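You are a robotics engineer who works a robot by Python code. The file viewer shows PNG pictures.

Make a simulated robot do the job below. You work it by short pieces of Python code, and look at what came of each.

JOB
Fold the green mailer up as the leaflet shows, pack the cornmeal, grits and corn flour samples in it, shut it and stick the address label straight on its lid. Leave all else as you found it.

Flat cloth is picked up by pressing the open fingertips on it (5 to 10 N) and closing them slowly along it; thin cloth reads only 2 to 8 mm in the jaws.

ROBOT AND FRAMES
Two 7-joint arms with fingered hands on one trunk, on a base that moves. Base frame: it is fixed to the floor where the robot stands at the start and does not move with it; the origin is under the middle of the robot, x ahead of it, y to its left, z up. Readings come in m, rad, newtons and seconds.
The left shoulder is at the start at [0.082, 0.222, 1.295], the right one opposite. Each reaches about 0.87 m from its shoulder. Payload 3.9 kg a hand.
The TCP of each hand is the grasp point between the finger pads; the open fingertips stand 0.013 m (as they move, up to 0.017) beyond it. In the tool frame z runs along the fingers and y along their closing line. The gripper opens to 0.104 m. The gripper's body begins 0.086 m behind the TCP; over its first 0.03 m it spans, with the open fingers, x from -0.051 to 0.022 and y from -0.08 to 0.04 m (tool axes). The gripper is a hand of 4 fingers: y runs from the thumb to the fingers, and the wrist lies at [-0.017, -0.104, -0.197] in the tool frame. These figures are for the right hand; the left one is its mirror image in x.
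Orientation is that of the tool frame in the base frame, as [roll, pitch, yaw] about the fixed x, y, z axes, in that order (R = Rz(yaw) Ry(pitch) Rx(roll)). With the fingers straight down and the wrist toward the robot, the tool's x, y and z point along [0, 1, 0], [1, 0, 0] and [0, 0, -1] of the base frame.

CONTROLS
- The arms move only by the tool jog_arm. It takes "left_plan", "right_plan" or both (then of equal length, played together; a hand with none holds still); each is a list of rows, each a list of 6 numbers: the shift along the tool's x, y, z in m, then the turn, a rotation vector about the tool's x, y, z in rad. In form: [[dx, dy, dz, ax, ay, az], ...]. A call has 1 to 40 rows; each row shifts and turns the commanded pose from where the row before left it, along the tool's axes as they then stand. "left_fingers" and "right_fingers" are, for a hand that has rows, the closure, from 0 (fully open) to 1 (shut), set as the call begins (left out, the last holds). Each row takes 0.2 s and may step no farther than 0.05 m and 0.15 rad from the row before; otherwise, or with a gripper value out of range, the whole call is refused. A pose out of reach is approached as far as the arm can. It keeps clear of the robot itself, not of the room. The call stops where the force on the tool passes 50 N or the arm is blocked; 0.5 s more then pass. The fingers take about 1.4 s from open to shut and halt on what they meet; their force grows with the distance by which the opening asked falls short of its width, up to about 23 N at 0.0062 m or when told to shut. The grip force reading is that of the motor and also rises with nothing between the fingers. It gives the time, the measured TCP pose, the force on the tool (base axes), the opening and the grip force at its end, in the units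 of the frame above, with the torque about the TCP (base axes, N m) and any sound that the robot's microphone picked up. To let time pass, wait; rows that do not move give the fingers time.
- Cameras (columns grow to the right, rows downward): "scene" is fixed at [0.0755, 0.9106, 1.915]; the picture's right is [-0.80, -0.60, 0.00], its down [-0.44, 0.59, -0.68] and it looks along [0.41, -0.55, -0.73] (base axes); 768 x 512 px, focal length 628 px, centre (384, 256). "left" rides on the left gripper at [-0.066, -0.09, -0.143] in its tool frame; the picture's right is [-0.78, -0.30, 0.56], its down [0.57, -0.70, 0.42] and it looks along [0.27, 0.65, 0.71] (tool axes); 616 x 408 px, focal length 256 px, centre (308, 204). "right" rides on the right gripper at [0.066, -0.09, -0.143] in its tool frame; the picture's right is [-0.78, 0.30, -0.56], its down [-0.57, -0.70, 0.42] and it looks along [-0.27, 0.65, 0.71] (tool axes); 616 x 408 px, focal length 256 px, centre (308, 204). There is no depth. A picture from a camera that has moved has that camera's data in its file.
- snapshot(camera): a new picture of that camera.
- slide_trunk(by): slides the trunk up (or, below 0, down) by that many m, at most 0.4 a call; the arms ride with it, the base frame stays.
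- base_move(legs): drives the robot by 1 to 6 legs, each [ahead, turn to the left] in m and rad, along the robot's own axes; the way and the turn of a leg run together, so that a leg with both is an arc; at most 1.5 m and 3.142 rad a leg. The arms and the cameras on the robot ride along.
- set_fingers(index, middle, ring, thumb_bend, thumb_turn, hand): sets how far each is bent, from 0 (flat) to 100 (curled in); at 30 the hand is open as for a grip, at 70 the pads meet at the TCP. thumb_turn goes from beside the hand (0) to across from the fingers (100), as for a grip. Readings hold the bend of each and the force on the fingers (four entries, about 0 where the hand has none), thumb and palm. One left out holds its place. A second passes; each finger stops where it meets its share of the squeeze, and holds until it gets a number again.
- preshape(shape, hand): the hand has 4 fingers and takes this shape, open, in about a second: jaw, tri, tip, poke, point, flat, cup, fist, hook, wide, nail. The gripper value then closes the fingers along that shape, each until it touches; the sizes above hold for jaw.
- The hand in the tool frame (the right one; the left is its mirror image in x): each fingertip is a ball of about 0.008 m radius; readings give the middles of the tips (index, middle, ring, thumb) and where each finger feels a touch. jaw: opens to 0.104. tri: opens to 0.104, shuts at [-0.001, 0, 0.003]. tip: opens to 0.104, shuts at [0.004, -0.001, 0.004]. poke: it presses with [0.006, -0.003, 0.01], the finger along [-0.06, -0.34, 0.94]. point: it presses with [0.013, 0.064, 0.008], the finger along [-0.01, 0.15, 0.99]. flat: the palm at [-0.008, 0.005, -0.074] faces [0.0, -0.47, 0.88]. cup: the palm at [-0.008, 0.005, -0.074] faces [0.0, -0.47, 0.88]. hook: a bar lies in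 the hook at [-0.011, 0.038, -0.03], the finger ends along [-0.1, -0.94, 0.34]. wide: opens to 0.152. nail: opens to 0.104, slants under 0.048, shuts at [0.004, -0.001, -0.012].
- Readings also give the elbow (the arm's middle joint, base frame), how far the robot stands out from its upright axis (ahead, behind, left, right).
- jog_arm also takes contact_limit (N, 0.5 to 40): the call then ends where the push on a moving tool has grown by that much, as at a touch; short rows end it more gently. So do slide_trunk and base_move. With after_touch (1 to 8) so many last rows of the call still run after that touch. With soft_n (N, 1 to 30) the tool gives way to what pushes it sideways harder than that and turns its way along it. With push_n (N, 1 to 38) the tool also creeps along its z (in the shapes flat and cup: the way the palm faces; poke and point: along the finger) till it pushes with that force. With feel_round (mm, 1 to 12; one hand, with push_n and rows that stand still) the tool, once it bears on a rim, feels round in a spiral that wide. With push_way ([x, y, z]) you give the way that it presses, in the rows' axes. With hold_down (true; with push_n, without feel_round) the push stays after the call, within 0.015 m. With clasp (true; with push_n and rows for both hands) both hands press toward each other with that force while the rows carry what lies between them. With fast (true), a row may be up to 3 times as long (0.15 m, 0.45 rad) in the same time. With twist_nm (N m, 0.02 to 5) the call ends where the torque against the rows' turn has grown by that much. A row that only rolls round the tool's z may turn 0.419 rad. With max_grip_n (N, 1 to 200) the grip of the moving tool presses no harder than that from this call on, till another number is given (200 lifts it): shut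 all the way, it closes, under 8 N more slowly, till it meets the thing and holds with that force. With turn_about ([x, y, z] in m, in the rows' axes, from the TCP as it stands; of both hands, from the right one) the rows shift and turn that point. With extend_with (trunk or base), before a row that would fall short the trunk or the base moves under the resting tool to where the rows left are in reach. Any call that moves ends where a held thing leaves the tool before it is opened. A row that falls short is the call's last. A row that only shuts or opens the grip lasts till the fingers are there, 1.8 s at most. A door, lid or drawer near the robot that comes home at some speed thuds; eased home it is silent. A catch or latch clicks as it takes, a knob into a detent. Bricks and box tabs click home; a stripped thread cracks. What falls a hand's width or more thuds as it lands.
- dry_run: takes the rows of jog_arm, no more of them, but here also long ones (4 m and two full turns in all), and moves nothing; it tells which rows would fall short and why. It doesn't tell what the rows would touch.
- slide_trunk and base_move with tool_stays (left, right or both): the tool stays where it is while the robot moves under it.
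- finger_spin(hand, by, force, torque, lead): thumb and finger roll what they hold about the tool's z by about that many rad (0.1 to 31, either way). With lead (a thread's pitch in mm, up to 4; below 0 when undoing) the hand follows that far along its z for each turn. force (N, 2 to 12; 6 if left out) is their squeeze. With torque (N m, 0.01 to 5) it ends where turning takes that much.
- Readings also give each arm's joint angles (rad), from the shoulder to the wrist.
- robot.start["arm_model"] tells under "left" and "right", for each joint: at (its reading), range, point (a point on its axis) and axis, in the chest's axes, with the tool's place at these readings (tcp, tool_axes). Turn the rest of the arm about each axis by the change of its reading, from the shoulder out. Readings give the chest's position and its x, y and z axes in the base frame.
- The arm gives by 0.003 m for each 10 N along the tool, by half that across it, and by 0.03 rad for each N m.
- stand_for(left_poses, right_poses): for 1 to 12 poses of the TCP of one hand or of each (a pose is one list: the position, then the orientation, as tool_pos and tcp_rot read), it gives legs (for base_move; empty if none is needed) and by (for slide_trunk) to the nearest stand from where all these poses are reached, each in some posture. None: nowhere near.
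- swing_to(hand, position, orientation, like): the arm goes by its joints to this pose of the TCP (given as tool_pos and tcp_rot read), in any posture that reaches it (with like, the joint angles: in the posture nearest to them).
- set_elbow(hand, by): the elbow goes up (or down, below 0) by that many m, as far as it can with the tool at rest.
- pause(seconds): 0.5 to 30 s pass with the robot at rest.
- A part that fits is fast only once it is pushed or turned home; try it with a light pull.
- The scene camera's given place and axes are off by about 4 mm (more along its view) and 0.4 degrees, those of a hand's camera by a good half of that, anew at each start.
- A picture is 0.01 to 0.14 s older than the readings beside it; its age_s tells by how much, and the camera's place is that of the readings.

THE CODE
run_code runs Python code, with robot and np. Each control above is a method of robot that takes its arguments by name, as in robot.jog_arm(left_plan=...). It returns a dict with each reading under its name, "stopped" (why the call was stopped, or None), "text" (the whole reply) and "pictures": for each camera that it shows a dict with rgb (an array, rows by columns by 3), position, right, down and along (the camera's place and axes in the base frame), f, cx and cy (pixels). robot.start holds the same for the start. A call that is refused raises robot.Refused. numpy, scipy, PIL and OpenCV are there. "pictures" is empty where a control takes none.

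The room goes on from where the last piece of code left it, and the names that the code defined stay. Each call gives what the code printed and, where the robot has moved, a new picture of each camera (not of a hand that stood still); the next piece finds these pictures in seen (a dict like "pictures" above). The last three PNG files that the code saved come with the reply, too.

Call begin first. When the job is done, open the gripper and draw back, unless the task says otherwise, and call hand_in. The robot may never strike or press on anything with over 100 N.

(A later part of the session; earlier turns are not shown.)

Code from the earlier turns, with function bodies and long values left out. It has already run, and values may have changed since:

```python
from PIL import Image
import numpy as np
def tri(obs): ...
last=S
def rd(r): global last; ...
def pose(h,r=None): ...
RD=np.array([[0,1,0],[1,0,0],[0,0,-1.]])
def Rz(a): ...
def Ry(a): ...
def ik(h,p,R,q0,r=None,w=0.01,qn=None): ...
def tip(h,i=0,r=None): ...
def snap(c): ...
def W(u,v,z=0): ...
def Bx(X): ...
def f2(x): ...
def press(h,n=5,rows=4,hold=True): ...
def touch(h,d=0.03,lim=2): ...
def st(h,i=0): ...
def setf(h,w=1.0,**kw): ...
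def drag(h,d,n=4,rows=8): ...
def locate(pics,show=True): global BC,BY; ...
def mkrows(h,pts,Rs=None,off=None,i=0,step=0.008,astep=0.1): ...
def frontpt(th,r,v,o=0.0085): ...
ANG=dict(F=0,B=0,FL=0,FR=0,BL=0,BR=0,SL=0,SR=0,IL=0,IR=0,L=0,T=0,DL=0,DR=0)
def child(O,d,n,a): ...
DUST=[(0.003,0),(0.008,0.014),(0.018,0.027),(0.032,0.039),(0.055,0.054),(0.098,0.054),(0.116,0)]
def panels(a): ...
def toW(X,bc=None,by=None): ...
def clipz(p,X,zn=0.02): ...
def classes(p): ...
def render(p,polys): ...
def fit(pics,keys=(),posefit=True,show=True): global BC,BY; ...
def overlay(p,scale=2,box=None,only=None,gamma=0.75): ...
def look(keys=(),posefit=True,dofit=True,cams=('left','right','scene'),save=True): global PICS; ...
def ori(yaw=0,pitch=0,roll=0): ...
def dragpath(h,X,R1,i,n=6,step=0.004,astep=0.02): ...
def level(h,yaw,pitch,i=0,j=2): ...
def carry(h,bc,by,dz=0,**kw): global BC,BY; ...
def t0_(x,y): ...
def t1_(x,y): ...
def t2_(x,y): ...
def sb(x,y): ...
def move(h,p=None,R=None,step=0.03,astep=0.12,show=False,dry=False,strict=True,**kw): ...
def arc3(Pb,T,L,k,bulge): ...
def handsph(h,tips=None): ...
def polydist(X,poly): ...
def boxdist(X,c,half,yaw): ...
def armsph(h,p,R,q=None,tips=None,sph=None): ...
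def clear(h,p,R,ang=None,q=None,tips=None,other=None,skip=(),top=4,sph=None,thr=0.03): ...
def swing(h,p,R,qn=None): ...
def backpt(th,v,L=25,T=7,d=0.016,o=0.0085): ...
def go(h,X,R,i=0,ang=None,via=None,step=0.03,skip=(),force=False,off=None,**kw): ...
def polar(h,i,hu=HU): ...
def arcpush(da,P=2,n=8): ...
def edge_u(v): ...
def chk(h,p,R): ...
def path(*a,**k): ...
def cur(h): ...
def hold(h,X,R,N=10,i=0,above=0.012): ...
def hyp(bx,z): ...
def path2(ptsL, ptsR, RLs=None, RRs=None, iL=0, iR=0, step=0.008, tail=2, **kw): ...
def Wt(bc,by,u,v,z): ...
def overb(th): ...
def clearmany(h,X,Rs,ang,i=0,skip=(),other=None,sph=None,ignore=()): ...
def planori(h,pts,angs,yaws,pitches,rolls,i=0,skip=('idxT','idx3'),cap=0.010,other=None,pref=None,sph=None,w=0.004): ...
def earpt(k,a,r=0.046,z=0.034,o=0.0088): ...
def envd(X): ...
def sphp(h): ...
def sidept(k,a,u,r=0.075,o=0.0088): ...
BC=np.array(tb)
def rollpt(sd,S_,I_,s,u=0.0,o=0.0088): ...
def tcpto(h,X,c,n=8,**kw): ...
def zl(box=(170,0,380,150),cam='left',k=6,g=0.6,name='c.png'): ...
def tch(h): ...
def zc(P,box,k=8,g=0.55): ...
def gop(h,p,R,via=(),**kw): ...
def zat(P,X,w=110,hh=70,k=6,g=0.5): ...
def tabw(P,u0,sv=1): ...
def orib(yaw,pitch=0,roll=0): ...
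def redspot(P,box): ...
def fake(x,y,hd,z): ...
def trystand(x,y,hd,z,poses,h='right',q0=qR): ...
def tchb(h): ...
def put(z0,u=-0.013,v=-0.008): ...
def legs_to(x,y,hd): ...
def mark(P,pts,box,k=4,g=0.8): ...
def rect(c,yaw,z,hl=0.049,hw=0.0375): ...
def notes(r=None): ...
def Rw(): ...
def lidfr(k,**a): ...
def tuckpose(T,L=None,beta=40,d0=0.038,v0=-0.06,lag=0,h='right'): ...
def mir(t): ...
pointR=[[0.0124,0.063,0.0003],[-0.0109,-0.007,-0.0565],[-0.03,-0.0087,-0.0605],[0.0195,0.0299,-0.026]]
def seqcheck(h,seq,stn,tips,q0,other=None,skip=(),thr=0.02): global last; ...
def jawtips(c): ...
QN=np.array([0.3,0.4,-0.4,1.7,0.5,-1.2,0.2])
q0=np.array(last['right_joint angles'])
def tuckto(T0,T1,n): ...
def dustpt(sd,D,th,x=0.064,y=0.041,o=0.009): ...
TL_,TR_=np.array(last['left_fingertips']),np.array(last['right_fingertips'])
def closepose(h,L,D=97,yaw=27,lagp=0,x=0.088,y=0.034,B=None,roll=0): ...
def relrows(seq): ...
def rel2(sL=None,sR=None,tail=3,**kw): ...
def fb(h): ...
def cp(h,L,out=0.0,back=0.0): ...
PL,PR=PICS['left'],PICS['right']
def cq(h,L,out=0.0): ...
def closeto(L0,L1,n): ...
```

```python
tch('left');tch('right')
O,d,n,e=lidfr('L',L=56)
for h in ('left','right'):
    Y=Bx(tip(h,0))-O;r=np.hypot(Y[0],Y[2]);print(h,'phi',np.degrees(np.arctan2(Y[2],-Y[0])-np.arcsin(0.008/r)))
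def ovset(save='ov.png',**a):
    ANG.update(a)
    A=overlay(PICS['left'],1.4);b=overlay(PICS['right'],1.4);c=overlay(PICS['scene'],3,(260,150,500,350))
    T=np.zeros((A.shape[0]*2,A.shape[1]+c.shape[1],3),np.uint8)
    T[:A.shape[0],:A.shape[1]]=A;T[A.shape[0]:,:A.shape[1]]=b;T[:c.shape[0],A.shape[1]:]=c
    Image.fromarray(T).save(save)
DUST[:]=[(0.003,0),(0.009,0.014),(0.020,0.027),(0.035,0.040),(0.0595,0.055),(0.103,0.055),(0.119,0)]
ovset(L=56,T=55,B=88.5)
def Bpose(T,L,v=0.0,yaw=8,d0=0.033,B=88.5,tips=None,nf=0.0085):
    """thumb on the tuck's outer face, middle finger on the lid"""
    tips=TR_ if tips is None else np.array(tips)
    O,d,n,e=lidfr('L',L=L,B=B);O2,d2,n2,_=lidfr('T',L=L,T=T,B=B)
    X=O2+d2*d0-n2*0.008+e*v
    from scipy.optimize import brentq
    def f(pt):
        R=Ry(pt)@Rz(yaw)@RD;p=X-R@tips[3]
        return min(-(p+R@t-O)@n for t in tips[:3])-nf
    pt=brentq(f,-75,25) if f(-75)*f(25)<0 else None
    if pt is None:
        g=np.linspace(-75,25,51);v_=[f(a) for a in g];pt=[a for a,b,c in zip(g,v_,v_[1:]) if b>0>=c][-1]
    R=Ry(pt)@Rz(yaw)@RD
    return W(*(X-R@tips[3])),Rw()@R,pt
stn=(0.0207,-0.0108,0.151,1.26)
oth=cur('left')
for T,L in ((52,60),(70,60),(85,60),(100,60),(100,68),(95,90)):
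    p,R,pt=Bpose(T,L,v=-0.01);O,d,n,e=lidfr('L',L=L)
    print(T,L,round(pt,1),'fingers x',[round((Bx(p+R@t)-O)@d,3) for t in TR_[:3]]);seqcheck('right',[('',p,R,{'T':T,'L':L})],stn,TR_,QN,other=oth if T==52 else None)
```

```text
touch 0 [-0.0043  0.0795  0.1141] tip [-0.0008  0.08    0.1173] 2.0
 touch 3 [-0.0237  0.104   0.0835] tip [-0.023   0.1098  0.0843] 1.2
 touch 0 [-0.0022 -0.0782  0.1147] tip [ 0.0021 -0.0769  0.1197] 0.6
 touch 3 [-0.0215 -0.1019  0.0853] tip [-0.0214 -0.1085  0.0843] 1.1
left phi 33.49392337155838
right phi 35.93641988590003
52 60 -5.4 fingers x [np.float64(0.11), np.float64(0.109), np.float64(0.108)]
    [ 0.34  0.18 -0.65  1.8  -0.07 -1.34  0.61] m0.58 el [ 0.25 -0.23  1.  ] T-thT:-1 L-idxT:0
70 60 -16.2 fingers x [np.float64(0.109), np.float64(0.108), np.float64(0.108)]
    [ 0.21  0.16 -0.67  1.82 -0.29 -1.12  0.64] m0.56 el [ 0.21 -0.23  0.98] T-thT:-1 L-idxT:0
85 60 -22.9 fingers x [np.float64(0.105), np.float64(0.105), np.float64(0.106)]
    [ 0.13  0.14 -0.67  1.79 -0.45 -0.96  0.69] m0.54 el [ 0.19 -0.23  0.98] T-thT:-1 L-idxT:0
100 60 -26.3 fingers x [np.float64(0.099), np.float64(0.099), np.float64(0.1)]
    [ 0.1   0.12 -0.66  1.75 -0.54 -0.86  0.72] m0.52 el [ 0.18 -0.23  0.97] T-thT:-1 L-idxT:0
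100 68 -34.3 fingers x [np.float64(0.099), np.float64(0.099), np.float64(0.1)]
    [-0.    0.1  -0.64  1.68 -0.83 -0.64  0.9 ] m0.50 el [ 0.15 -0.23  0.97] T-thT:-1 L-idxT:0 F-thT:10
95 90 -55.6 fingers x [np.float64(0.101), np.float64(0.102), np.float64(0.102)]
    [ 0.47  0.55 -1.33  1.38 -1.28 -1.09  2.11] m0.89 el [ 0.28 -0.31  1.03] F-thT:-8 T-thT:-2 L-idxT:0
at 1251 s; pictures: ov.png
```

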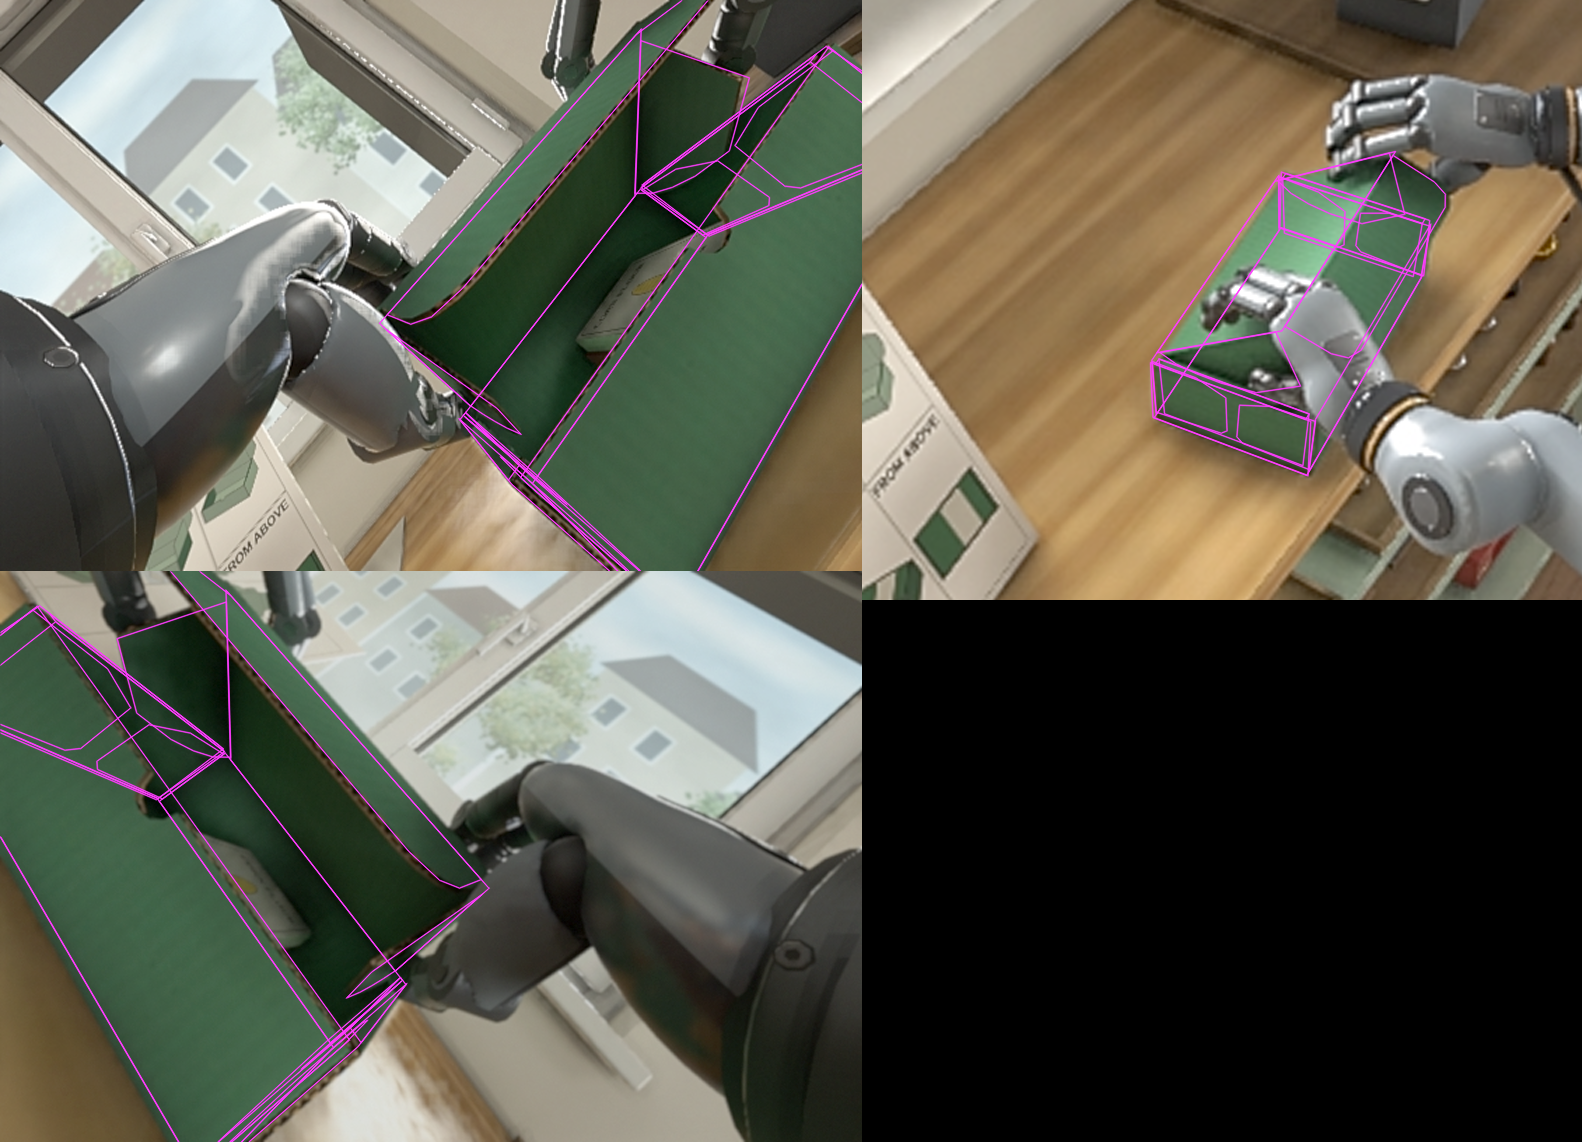

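```python
import re,itertools
def fakectx(stn):
    return {**last,**fake(*stn)}
pB,RB,_=Bpose(70,60,v=-0.005);qB,_,_=ik('right',pB,RB,QN);othB=armsph('right',pB,RB,qB,sph=handsph('right',TR_))[:2]
pB,RB,_=Bpose(52,60,v=-0.005);qB,_,_=ik('right',pB,RB,QN);o2=armsph('right',pB,RB,qB,sph=handsph('right',TR_))[:2]
othB=(np.r_[othB[0],o2[0]],np.r_[othB[1],o2[1]])
res=[]
for nm,tips in (('point',mir(pointR)),('jaw',TL_)):
  sph=handsph('left',tips)
  for yaw,pt,ro in itertools.product((-45,-60,-75,-90,-105),(15,0,-15,-30),(-20,0,15)):
    R=ori(yaw,pt,ro);p=W(0.0765,0.01,0.047)-R@np.array(tips[0])
    c=clear('left',p,R,{'L':60},None,other=othB,sph=sph,skip=('idxT','idx3'),top=8,thr=1)
    vals={a:int(b) for a,b in re.findall(r'(\S+):(-?\d+)',c)}
    m=min([v-(20 if k.startswith('other') else 0) for k,v in vals.items()])
    if m<0: continue
    q,e1,e2=ik('left',p,R,np.array([0.6,0.4,-0.3,1.2,1.0,-1.2,-0.3]))
    res.append((round(e1,3),-round(q[3],2),nm,yaw,pt,ro,m,' '.join(c.split()[:3])))
for r in sorted(res)[:20]: print(r)
```

```text
(np.float64(0.0), np.float64(-0.85), 'point', -60, 15, 0, 1, 'L-thT:1 B-idx2:3 other-cam:38')
(np.float64(0.0), np.float64(-0.69), 'point', -45, 15, -20, 1, 'L-th2:1 B-mid1:6 DL-rng2:21')
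(np.float64(0.001), np.float64(-0.39), 'point', -75, 15, 0, 2, 'B-idx2:2 L-idx2:2 DL-th1:39')
(np.float64(0.011), np.float64(-0.36), 'point', -60, 15, -20, 6, 'L-thT:6 B-idx2:7 DL-mid2:32')
(np.float64(0.014), np.float64(-0.37), 'point', -90, 15, 0, 1, 'B-idx2:1 L-idx2:1 DL-th1:44')
(np.float64(0.015), np.float64(-0.36), 'point', -90, 0, 0, 1, 'L-thT:1 B-thT:1 DL-th1:22')
(np.float64(0.016), np.float64(-0.36), 'jaw', -90, 0, 0, 1, 'B-idx2:1 L-idx2:1 DL-th2:29')
(np.float64(0.017), np.float64(-0.36), 'jaw', -90, 15, 0, 1, 'B-idx2:1 L-idx2:2 DL-th2:39')
(np.float64(0.019), np.float64(-0.36), 'jaw', -90, -15, 0, 1, 'B-idx2:1 L-idx2:1 DL-th1:16')
(np.float64(0.026), np.float64(-0.36), 'point', -75, 0, -20, 0, 'L-th2:0 B-thT:2 DL-th1:18')
(np.float64(0.027), np.float64(-0.36), 'point', -105, 15, 0, 0, 'B-idx2:0 L-idx2:1 DL-th2:47')
(np.float64(0.028), np.float64(-0.36), 'point', -75, 15, -20, 7, 'B-idx2:7 L-idx2:7 DL-th1:41')
(np.float64(0.034), np.float64(-0.36), 'point', -105, 0, 0, 1, 'B-idx2:1 L-idx2:2 DL-th1:33')
(np.float64(0.039), np.float64(-0.36), 'jaw', -105, -15, 0, 0, 'B-idx2:0 L-idx2:0 table-thT:27')
(np.float64(0.043), np.float64(-0.36), 'point', -90, 15, -20, 6, 'B-idx2:6 L-idx2:7 DL-th2:48')
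(np.float64(0.046), np.float64(-0.36), 'point', -90, 0, -20, 6, 'B-idx2:6 L-idx2:7 leaf-wrist:17')
(np.float64(0.047), np.float64(-0.36), 'jaw', -90, 0, -20, 5, 'B-idx2:5 L-idx2:6 table-rngT:30')
(np.float64(0.047), np.float64(-0.36), 'jaw', -90, 15, -20, 5, 'B-idx2:5 L-idx2:7 table-rngT:30')
(np.float64(0.05), np.float64(-0.36), 'jaw', -90, -15, -20, 5, 'B-idx2:5 L-idx2:5 leaf-wrist:8')
(np.float64(0.057), np.float64(-0.36), 'jaw', -105, 15, -20, 2, 'B-idx2:2 L-idx2:4 table-rngT:30')
at 1251 s; pictures: none, as the robot has not moved
```

```python
closeto(58,61,3)
ANG.update(L=59,T=56,DL=91,DR=91)
O,d,n,e=lidfr('L')
p,R=pose('right')
move('right',p+Rw()@(-e*0.012-n*0.002),R,step=0.004)
move('right',p+Rw()@(-e*0.04-n*0.02),R,step=0.008)
print(fb('left'),last['left_finger forces'])
pB,RB,pt=Bpose(48,60,v=-0.005)
gop('right',pB+Rw()@(-n*0.035),RB,via=[pB+Rw()@(-n*0.045-e*0.12)])
look(dofit=False)
```

```text
61 left [0.7 1.5 1.7] [1.6, 0.0, 0.0, 0.0, 1.4, 0.0] [-0.1   0.12 -0.41  1.67 -0.17  0.   -0.03] [-0.023   0.1111  0.0787]
61 right [ 0.1 -1.3  0.7] [0.8, 0.0, 0.1, 0.0, 1.5, 0.1] [-0.04  0.32 -0.42  1.77  0.5  -0.06 -0.5 ] [-0.0234 -0.1082  0.079 ]
[1.5 1.  2.3] [2.3, 0.1, 0.1, 0.0, 1.0, 0.0]
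at 1259 s; pictures: scene, right, left, ov.png
```

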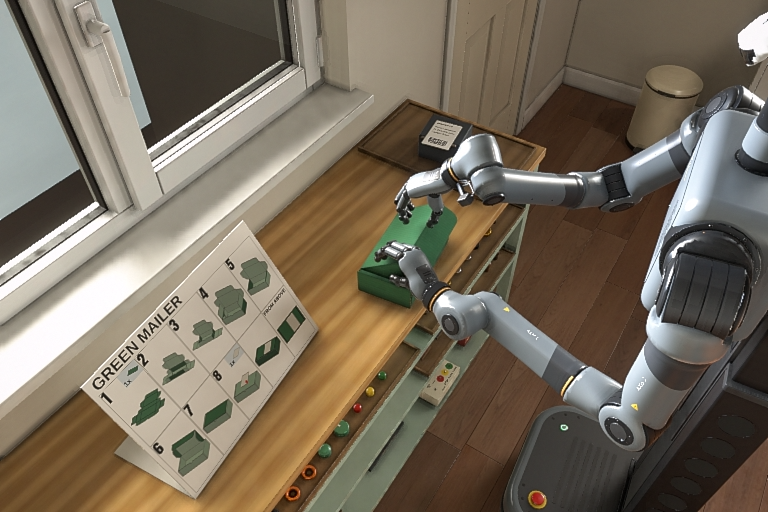

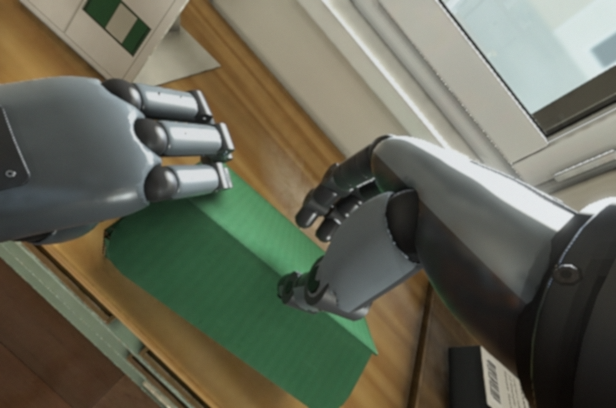

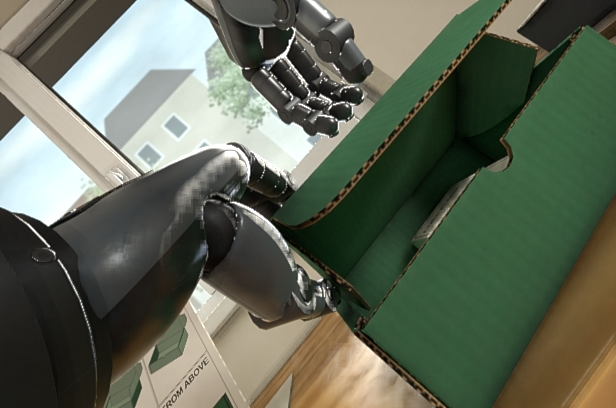

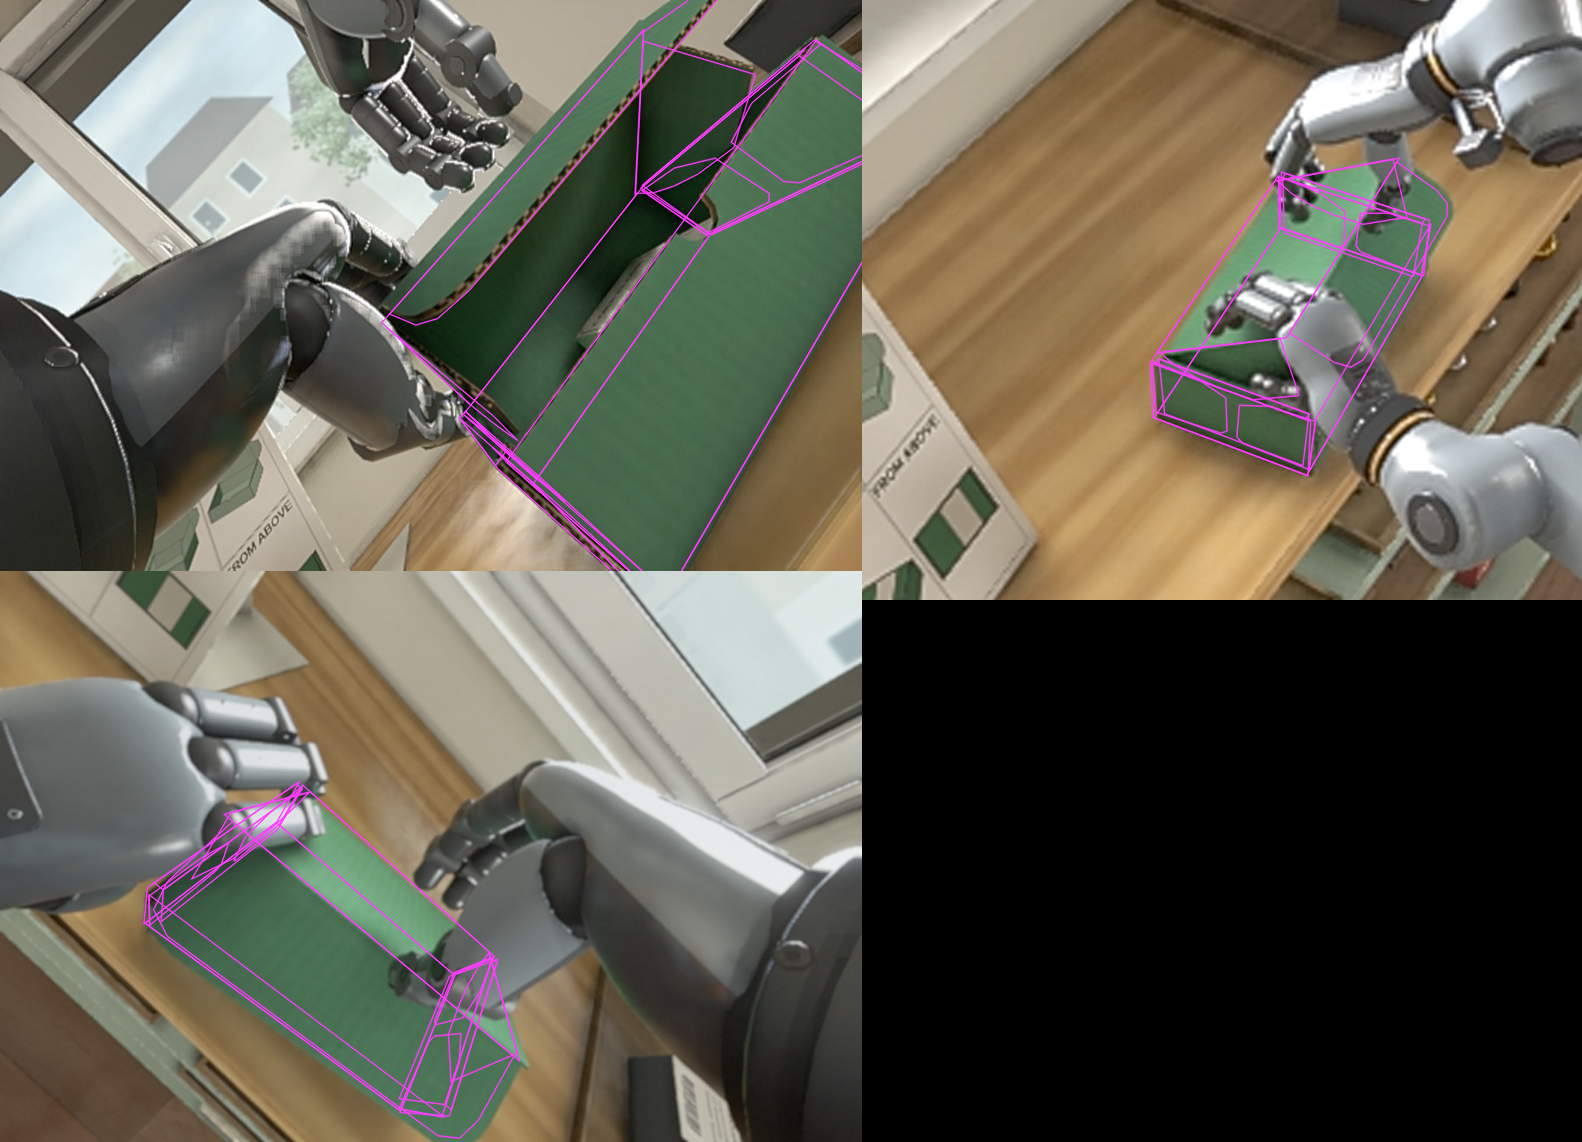

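```python
pB,RB,pt=Bpose(49,60.5,v=-0.005,d0=0.031)
move('right',pB+Rw()@(-n*0.008),RB,step=0.008);move('right',pB,RB,step=0.003)
print(fb('right'),last['right_finger forces'],last['left_finger forces']);tch('right');tch('left')
p,R=pose('left')
move('left',p+Rw()@(e*0.012-n*0.003),R,step=0.004)
move('left',p+Rw()@(e*0.05-n*0.025),R,step=0.008)
print(fb('right'),last['right_finger forces']);tch('right')
ANG.update(L=60,T=54)
look(dofit=False)
```

```text
[-0.2  0.7  1.9] [1.6, 0.0, 0.0, 0.1, 0.0, 0.0] [0.5, 0.0, 0.0, 0.0, 1.1, 0.0]
 touch 0 [-0.0239  0.0135  0.1195] tip [-0.0228  0.0102  0.1275] 1.6
 touch 0 [-0.0062  0.0797  0.1078] tip [-0.0023  0.0798  0.1142] 0.5
 touch 3 [-0.0236  0.1037  0.0787] tip [-0.0244  0.1105  0.0777] 1.1
[ 0.8 -0.4  1.4] [1.2, 0.1, 0.1, 0.0, 0.8, 0.0]
 touch 0 [-0.0244  0.0137  0.1183] tip [-0.0245  0.0096  0.1271] 1.2
 touch 3 [-0.0657 -0.0048  0.1208] tip [-0.0692 -0.0052  0.1265] 0.8
at 1264 s; pictures: scene, right, left, ov.png
```

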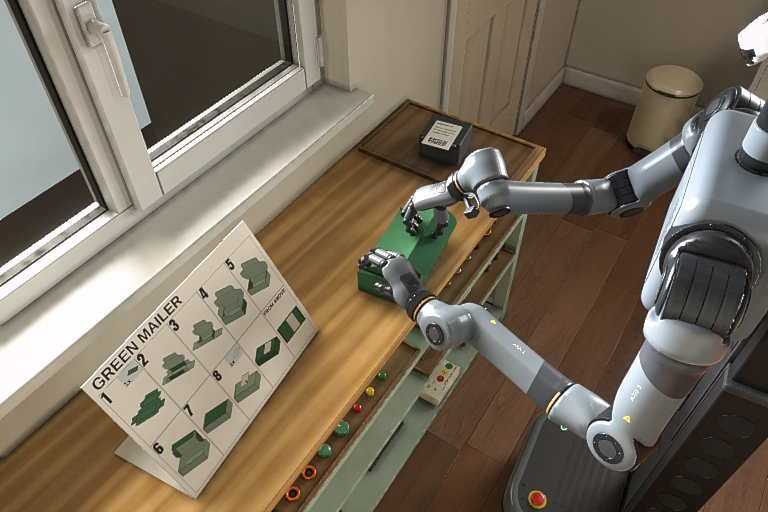

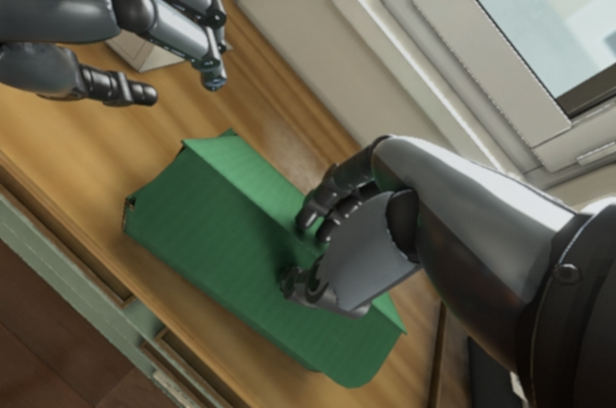

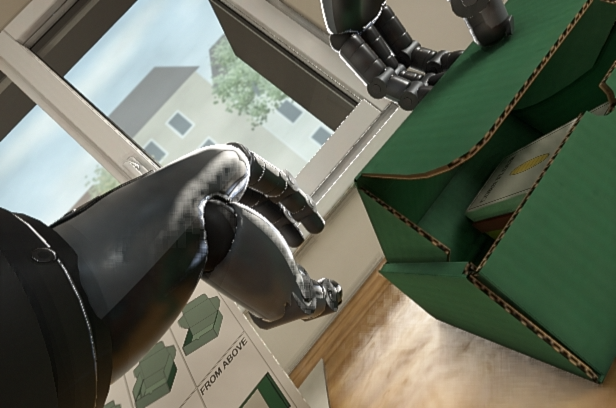

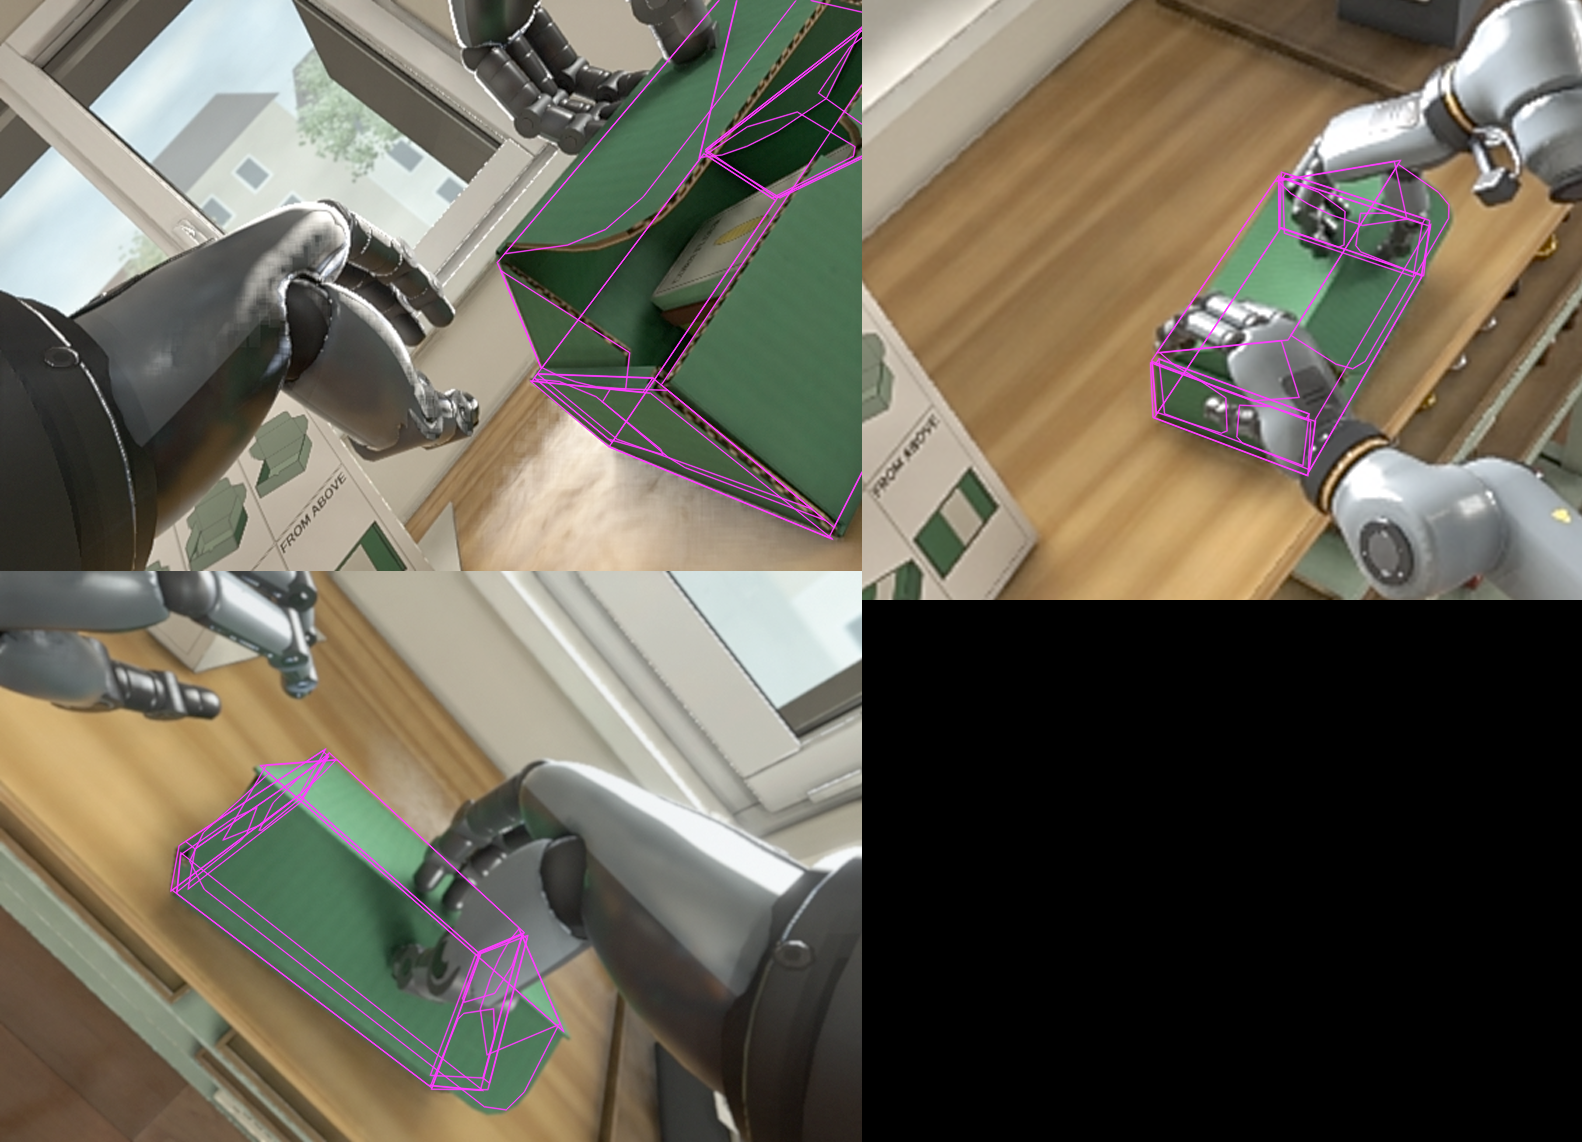

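```python
gop('left',W(-0.02,0.19,0.14),ori(-75,-10),force=True)
p0=pose('right')[0]
rd(robot.base_move(legs=[[0.075,0.0]],tool_stays='right'));notes()
print(last['robot x, y, heading'],np.round(pose('right')[0]-p0,4),last['right_finger forces'],np.round(last['right_joint angles'],2),np.round(Bx(pose('left')[0]),3));tch('right')
sph=handsph('left');q0=np.array(last['left_joint angles'])
for yaw,pt,ro in ((-90,0,0),(-97,0,0),(-97,-10,0),(-97,5,-6),(-98,-10,-6)):
    R=ori(yaw,pt,ro);p=W(0.077,-0.015,0.045)-R@TL_[0];q,e1,e2=ik('left',p,R,q0)
    print(yaw,pt,ro,round(e1,3),np.round(q,2),np.round(Bx(p+R@TL_[3]),4),clear('left',p,R,None,q,other=cur('right'),sph=sph,top=6,thr=0.06))
```

```text
!! left err 0.0438 0.918
   >> stopped in row 3 (right hand): the held thing left the tool; the commanded pose is now the measured one
Traceback (most recent call last):
  File "code161", line 1, in <module>
    gop('left',W(-0.02,0.19,0.14),ori(-75,-10),force=True)
    ~~~^^^^^^^^^^^^^^^^^^^^^^^^^^^^^^^^^^^^^^^^^^^^^^^^^^^
  File "code107", line 3, in gop
    return go(h,p,R,off=[0,0,0],via=list(via),**kw)
  File "code41", line 16, in go
    r=move(h,p,R,step=step,**kw)
  File "code38", line 26, in move
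    if not dry and not chk(h,p,R) and strict and 'contact_limit' not in kw: raise RuntimeError('move fell short')
                                                                            ^^^^^^^^^^^^^^^^^^^^^^^^^^^^^^^^^^^^^
RuntimeError: move fell short
at 1265 s; pictures: scene, right, left
```

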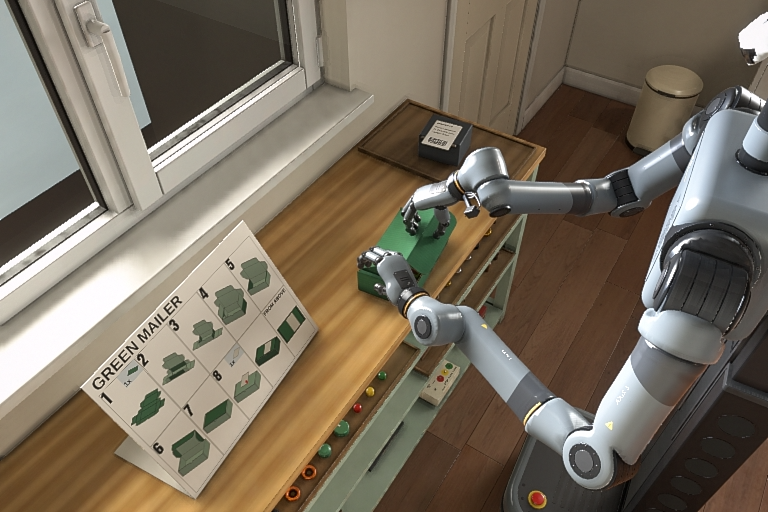

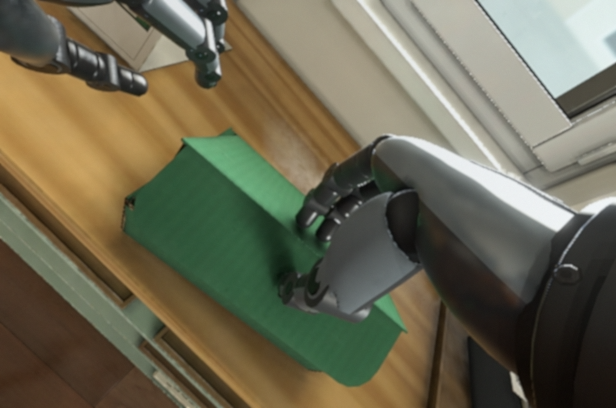

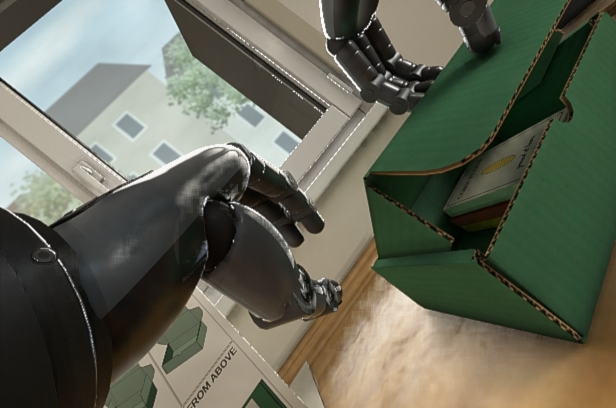

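```python
print(last['right_fingertips'],last['right_finger forces'],last['right_finger_gap'],last['right_bend']);tch('right')
gop('left',W(-0.02,0.19,0.14),ori(-75,-10),force=True)
print(last['right_finger forces'])
p0=pose('right')[0]
rd(robot.base_move(legs=[[0.075,0.0]],tool_stays='right'));notes()
print(last['robot x, y, heading'],np.round(pose('right')[0]-p0,4),last['right_finger forces'],np.round(last['right_joint angles'],2),np.round(Bx(pose('left')[0]),3));tch('right')
sph=handsph('left');q0=np.array(last['left_joint angles'])
for yaw,pt,ro in ((-90,0,0),(-97,0,0),(-97,-10,0),(-97,5,-6),(-98,-10,-6)):
    R=ori(yaw,pt,ro);p=W(0.077,-0.015,0.045)-R@TL_[0];q,e1,e2=ik('left',p,R,q0)
    print(yaw,pt,ro,round(e1,3),np.round(q,2),np.round(Bx(p+R@TL_[3]),4),clear('left',p,R,None,q,other=cur('right'),sph=sph,top=6,thr=0.06))
```

```text
[[0.0097, 0.0262, 0.004], [-0.0118, 0.0267, 0.0026], [-0.0324, 0.0259, -0.0002], [-0.0002, -0.026, 0.0033]] [0.9, 0.2, 0.1, 0.0, 0.0, 0.0] 0.0368 [56.0, 56.0, 57.0, 56.0, 100.0]
 touch 0 [-0.0221  0.012   0.1187] tip [-0.021   0.0095  0.1269] 0.9
[1.7, 0.0, 0.1, 0.0, 0.1, 0.0]
[0.0965, 0.0074, 0.153] [0.0022 0.0004 0.0015] [0.3, 0.0, 0.0, 0.0, 1.1, 0.0] [ 0.24  0.26 -0.76  2.03 -0.08 -1.47  0.71] [0.057 0.187 0.137]
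 touch 0 [-0.0253  0.0103  0.1208] tip [-0.0209  0.0091  0.1277] 0.3
 touch 3 [-0.0674 -0.0063  0.1203] tip [-0.0721 -0.007   0.1264] 1.1
-90 0 0 0.0 [ 1.52  0.35 -2.45  0.85  0.38  0.75  1.25] [0.0854 0.0357 0.0471] B-idx2:0 L-idx2:1 floor-idxT:38 table-midT:38 other-palm:43 DL-th2:52
-97 0 0 0.0 [ 1.47  0.27 -2.5   0.66  0.38  0.91  1.21] [0.0915 0.0343 0.0471] B-idx2:-1 L-idx2:0 floor-idxT:38 table-midT:38 other-palm:44 DL-th2:56
-97 -10 0 0.0 [ 1.36  0.29 -2.44  0.57  0.5   1.01  1.07] [0.0915 0.0339 0.0383] B-idx2:0 L-idx2:0 table-thT:30 floor-thT:36 DL-th1:45 other-palm:46
-97 5 -6 0.003 [ 1.33  0.13 -2.52  0.25  0.23  1.15  1.43] [0.0917 0.034  0.0506] B-idx2:1 L-idx2:2 table-midT:36 floor-idxT:38 other-palm:53 DR-mid1:57
-98 -10 -6 0.007 [ 1.26  0.18 -2.52  0.29  0.5   1.19  1.2 ] [0.0925 0.0335 0.0374] B-idx2:1 L-idx2:1 table-thT:29 floor-thT:36 DL-th1:49 IL-th1:54
at 1270 s; pictures: scene, left
```

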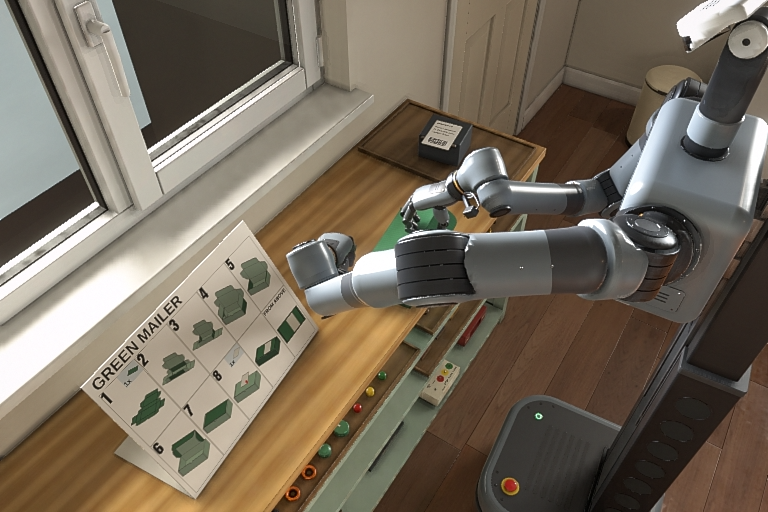

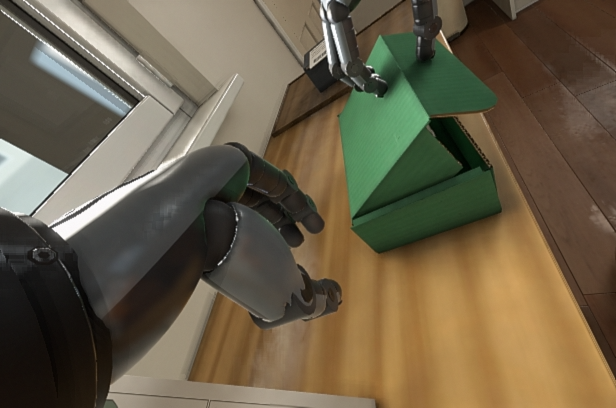

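```python
print(np.round(last['left_joint angles'],2),last['left_elbow'])
rd(robot.set_elbow(hand='left',by=-0.2));notes();print(np.round(last['left_joint angles'],2),last['left_elbow'])
RA=ori(-82,0,-3)
go('left',W(0.088,-0.02,0.047),RA,i=0,via=[W(0.10,0.10,0.12),W(0.095,-0.02,0.10)])
for k in range(10):
    go('left',W(0.0795-0.0012*k,-0.02,0.046),RA,i=0,force=True)
    ff=last['left_finger forces'];print(k,np.round(Bx(tip('left',0)),4),np.round(Bx(tip('left',3)),4),ff)
    if max(ff)>0.35: break
print(np.round(last['left_joint angles'],2));tch('right')
look(dofit=False)
```

```text
[ 1.62  1.1  -2.32  1.52  0.34  0.59  1.04] [0.3394, 0.4475, 1.3264]
[ 0.62  0.91 -0.65  1.25 -1.27  1.06  1.89] [0.2723, 0.4546, 1.1256]
0 [ 0.0796 -0.0176  0.0455] [0.0814 0.0355 0.0459] [0.1, 0.0, 0.1, 0.0, 0.0, 0.0]
1 [ 0.0777 -0.0209  0.0475] [0.0799 0.0322 0.0475] [0.0, 0.1, 0.0, 0.1, 0.0, 0.0]
  warn s=0.50 B-th2:0 L-th2:0 0.0 0.0
  warn s=1.00 B-th2:0 L-th2:0 0.0 0.0
2 [ 0.0771 -0.0196  0.0449] [0.0792 0.0335 0.0446] [0.0, 0.0, 0.0, 0.0, 0.0, 0.1]
  warn s=0.50 B-th2:-1 L-th2:-1 0.0 0.0
  warn s=1.00 B-th2:-1 L-th2:-1 0.0 0.0
3 [ 0.077  -0.0196  0.0461] [0.0791 0.0335 0.0461] [0.0, 0.0, 0.0, 0.1, 0.0, 0.1]
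  warn s=0.50 B-th2:-1 L-th2:-1 0.0 0.0
  warn s=1.00 B-th2:-3 L-th2:-3 0.0 0.0
4 [ 0.0746 -0.0201  0.0454] [0.0768 0.033  0.0454] [0.0, 0.0, 0.1, 0.0, 0.0, 0.0]
  warn s=0.50 B-th2:-3 L-th2:-3 0.0 0.0
  warn s=1.00 B-th2:-4 L-th2:-4 0.0 0.0
5 [ 0.0725 -0.021   0.0473] [0.0746 0.0321 0.0473] [0.0, 0.0, 0.0, 0.0, 0.1, 0.0]
  warn s=0.50 L-th2:-5 B-th2:-5 0.0 0.0
  warn s=1.00 B-th2:-5 L-th2:-5 0.0 0.0
6 [ 0.0733 -0.019   0.0457] [0.0754 0.0341 0.0459] [0.0, 0.0, 0.1, 0.0, 0.0, 0.0]
  warn s=0.50 B-th2:-5 L-th2:-5 0.0 0.0
  warn s=1.00 B-th2:-6 L-th2:-6 0.0 0.0
7 [ 0.0719 -0.0207  0.0458] [0.0741 0.0324 0.0458] [0.0, 0.0, 0.0, 0.0, 0.1, 0.0]
  warn s=0.50 B-th2:-6 L-th2:-6 0.0 0.0
  warn s=1.00 B-th2:-7 L-th2:-7 0.0 0.0
8 [ 0.0677 -0.0189  0.0472] [0.07   0.0342 0.0472] [0.6, 0.0, 0.0, 0.0, 0.5, 0.1]
[ 0.97  0.36 -0.96  0.67 -1.42  1.02  1.9 ]
 touch 0 [-0.0234  0.0097  0.1204] tip [-0.0212  0.0081  0.1268] 0.8
 touch 3 [-0.0677 -0.0079  0.1193] tip [-0.072  -0.0085  0.1271] 0.5
at 1282 s; pictures: scene, left, ov.png
```

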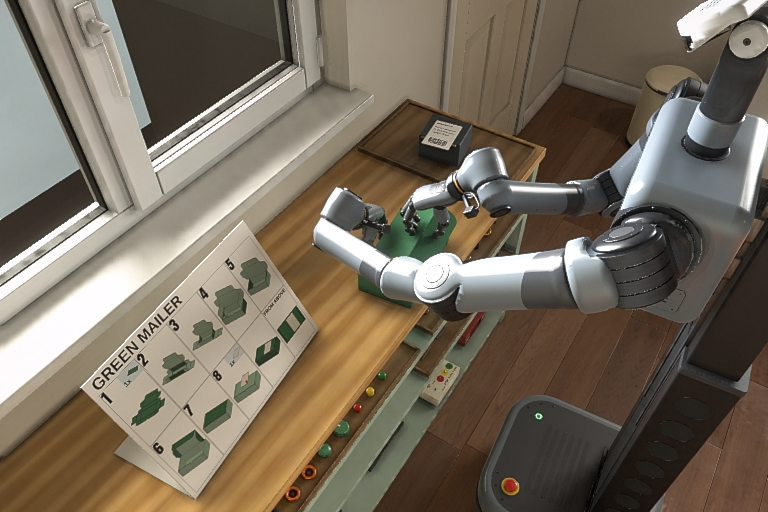

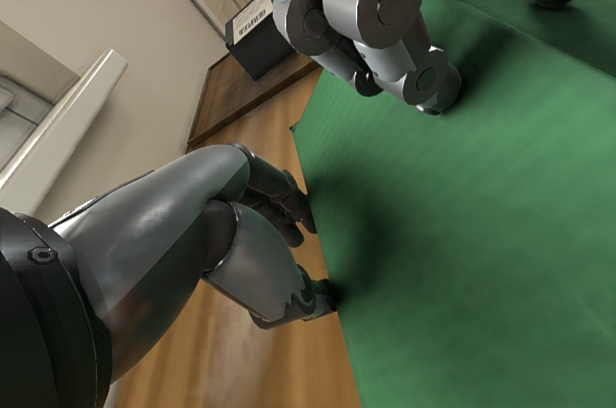

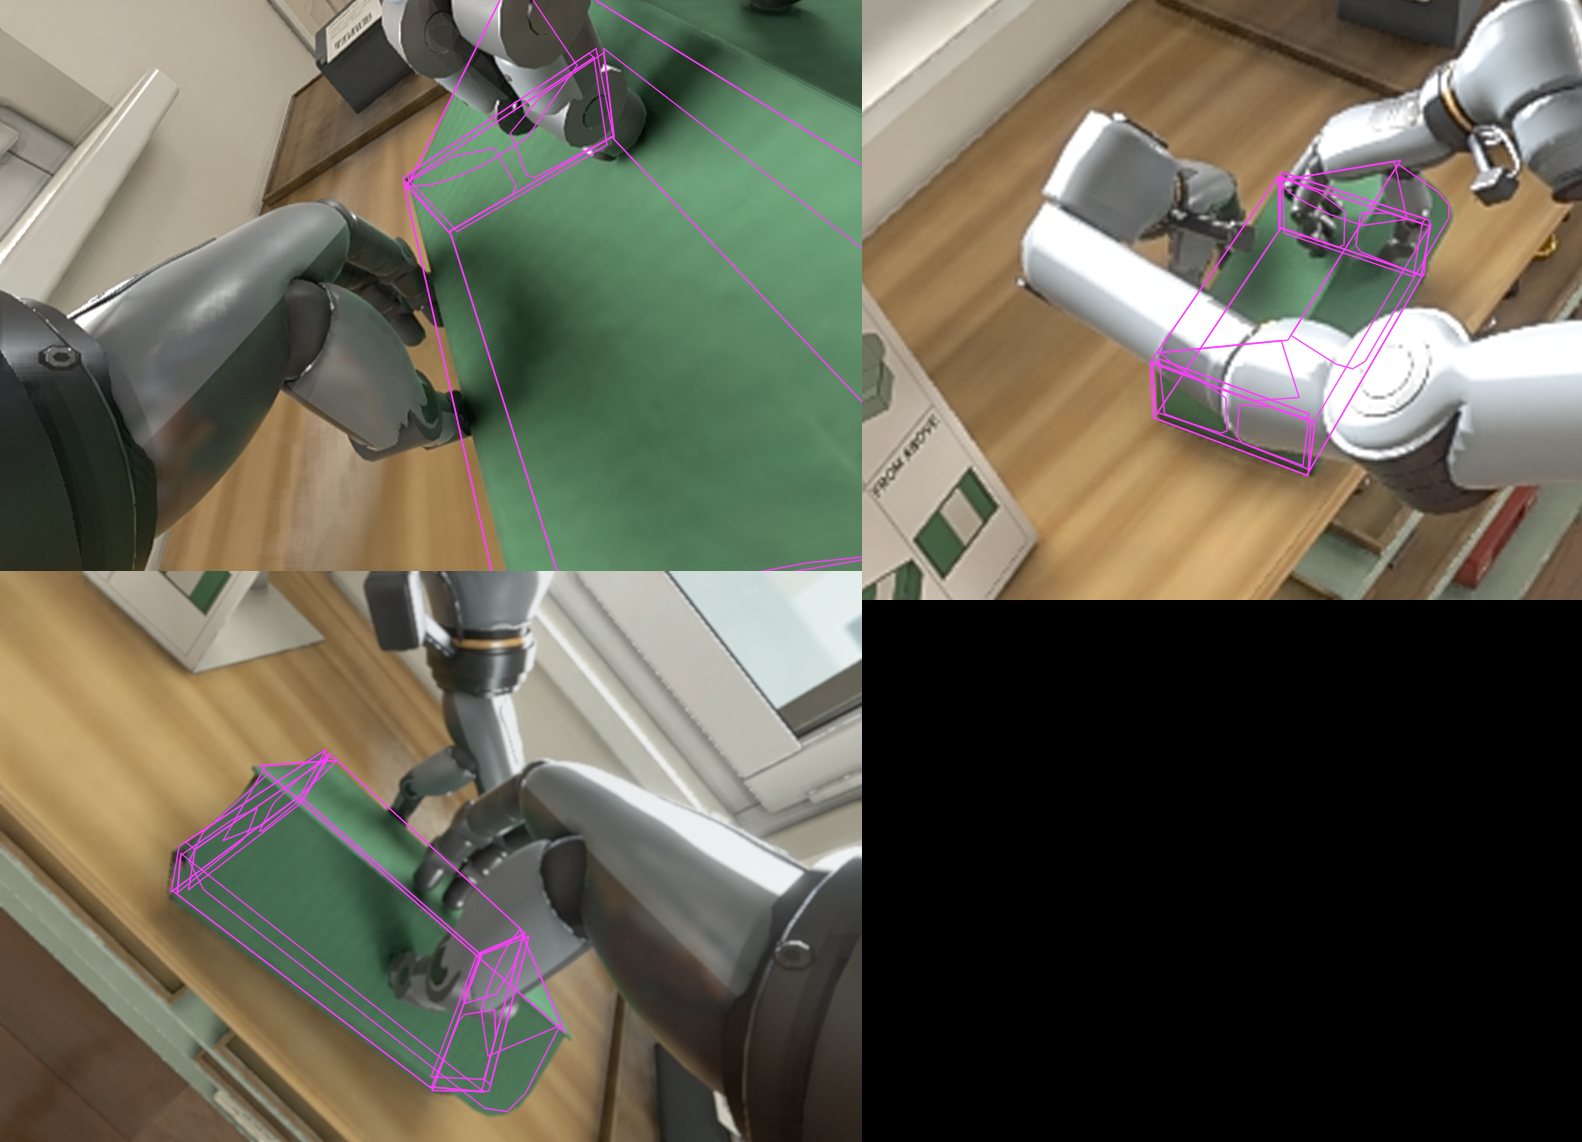

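```python
BC[:]=W(-0.0015,0,0);ANG.update(B=90.5,L=58.5)
def Bp(T,L): return Bpose(T,L,v=-0.005,d0=0.032,B=90.5)[:2]
def tuck2(T0,L0,T1,L1,n):
    PR=[Bp(T,L) for T,L in zip(np.linspace(T0,T1,n+1)[1:],np.linspace(L0,L1,n+1)[1:])]
    path('right',[p for p,R in PR],[R for p,R in PR],off=np.zeros(3),step=0.002,astep=0.04,tail=3)
    print(T1,L1,'R',fb('right'),last['right_finger forces'],'L',last['left_finger forces'],np.round(last['right_joint angles'],2));tch('right')
tuck2(52,58.5,70,58.5,5);tuck2(70,58.5,86,58.5,5)
ANG.update(T=84)
look(dofit=False)
```

```text
70 58.5 R [-0.9  0.4  1.7] [0.0, 0.0, 0.1, 0.0, 2.0, 0.0] L [0.5, 0.0, 0.0, 0.1, 0.3, 0.0] [ 0.12  0.34 -0.86  2.06 -0.36 -1.24  0.82]
 touch 3 [-0.0703 -0.0069  0.109 ] tip [-0.0739 -0.0038  0.1157] 2.0
86 58.5 R [-3.7  1.5  3. ] [0.1, 0.0, 0.1, 0.1, 4.5, 0.0] L [1.9, 0.0, 0.0, 0.0, 0.5, 0.1] [ 0.08  0.36 -0.89  2.02 -0.52 -1.11  0.91]
 touch 3 [-0.0618 -0.0037  0.1031] tip [-0.0686 -0.0056  0.1066] 4.5
at 1287 s; pictures: scene, right, ov.png
```

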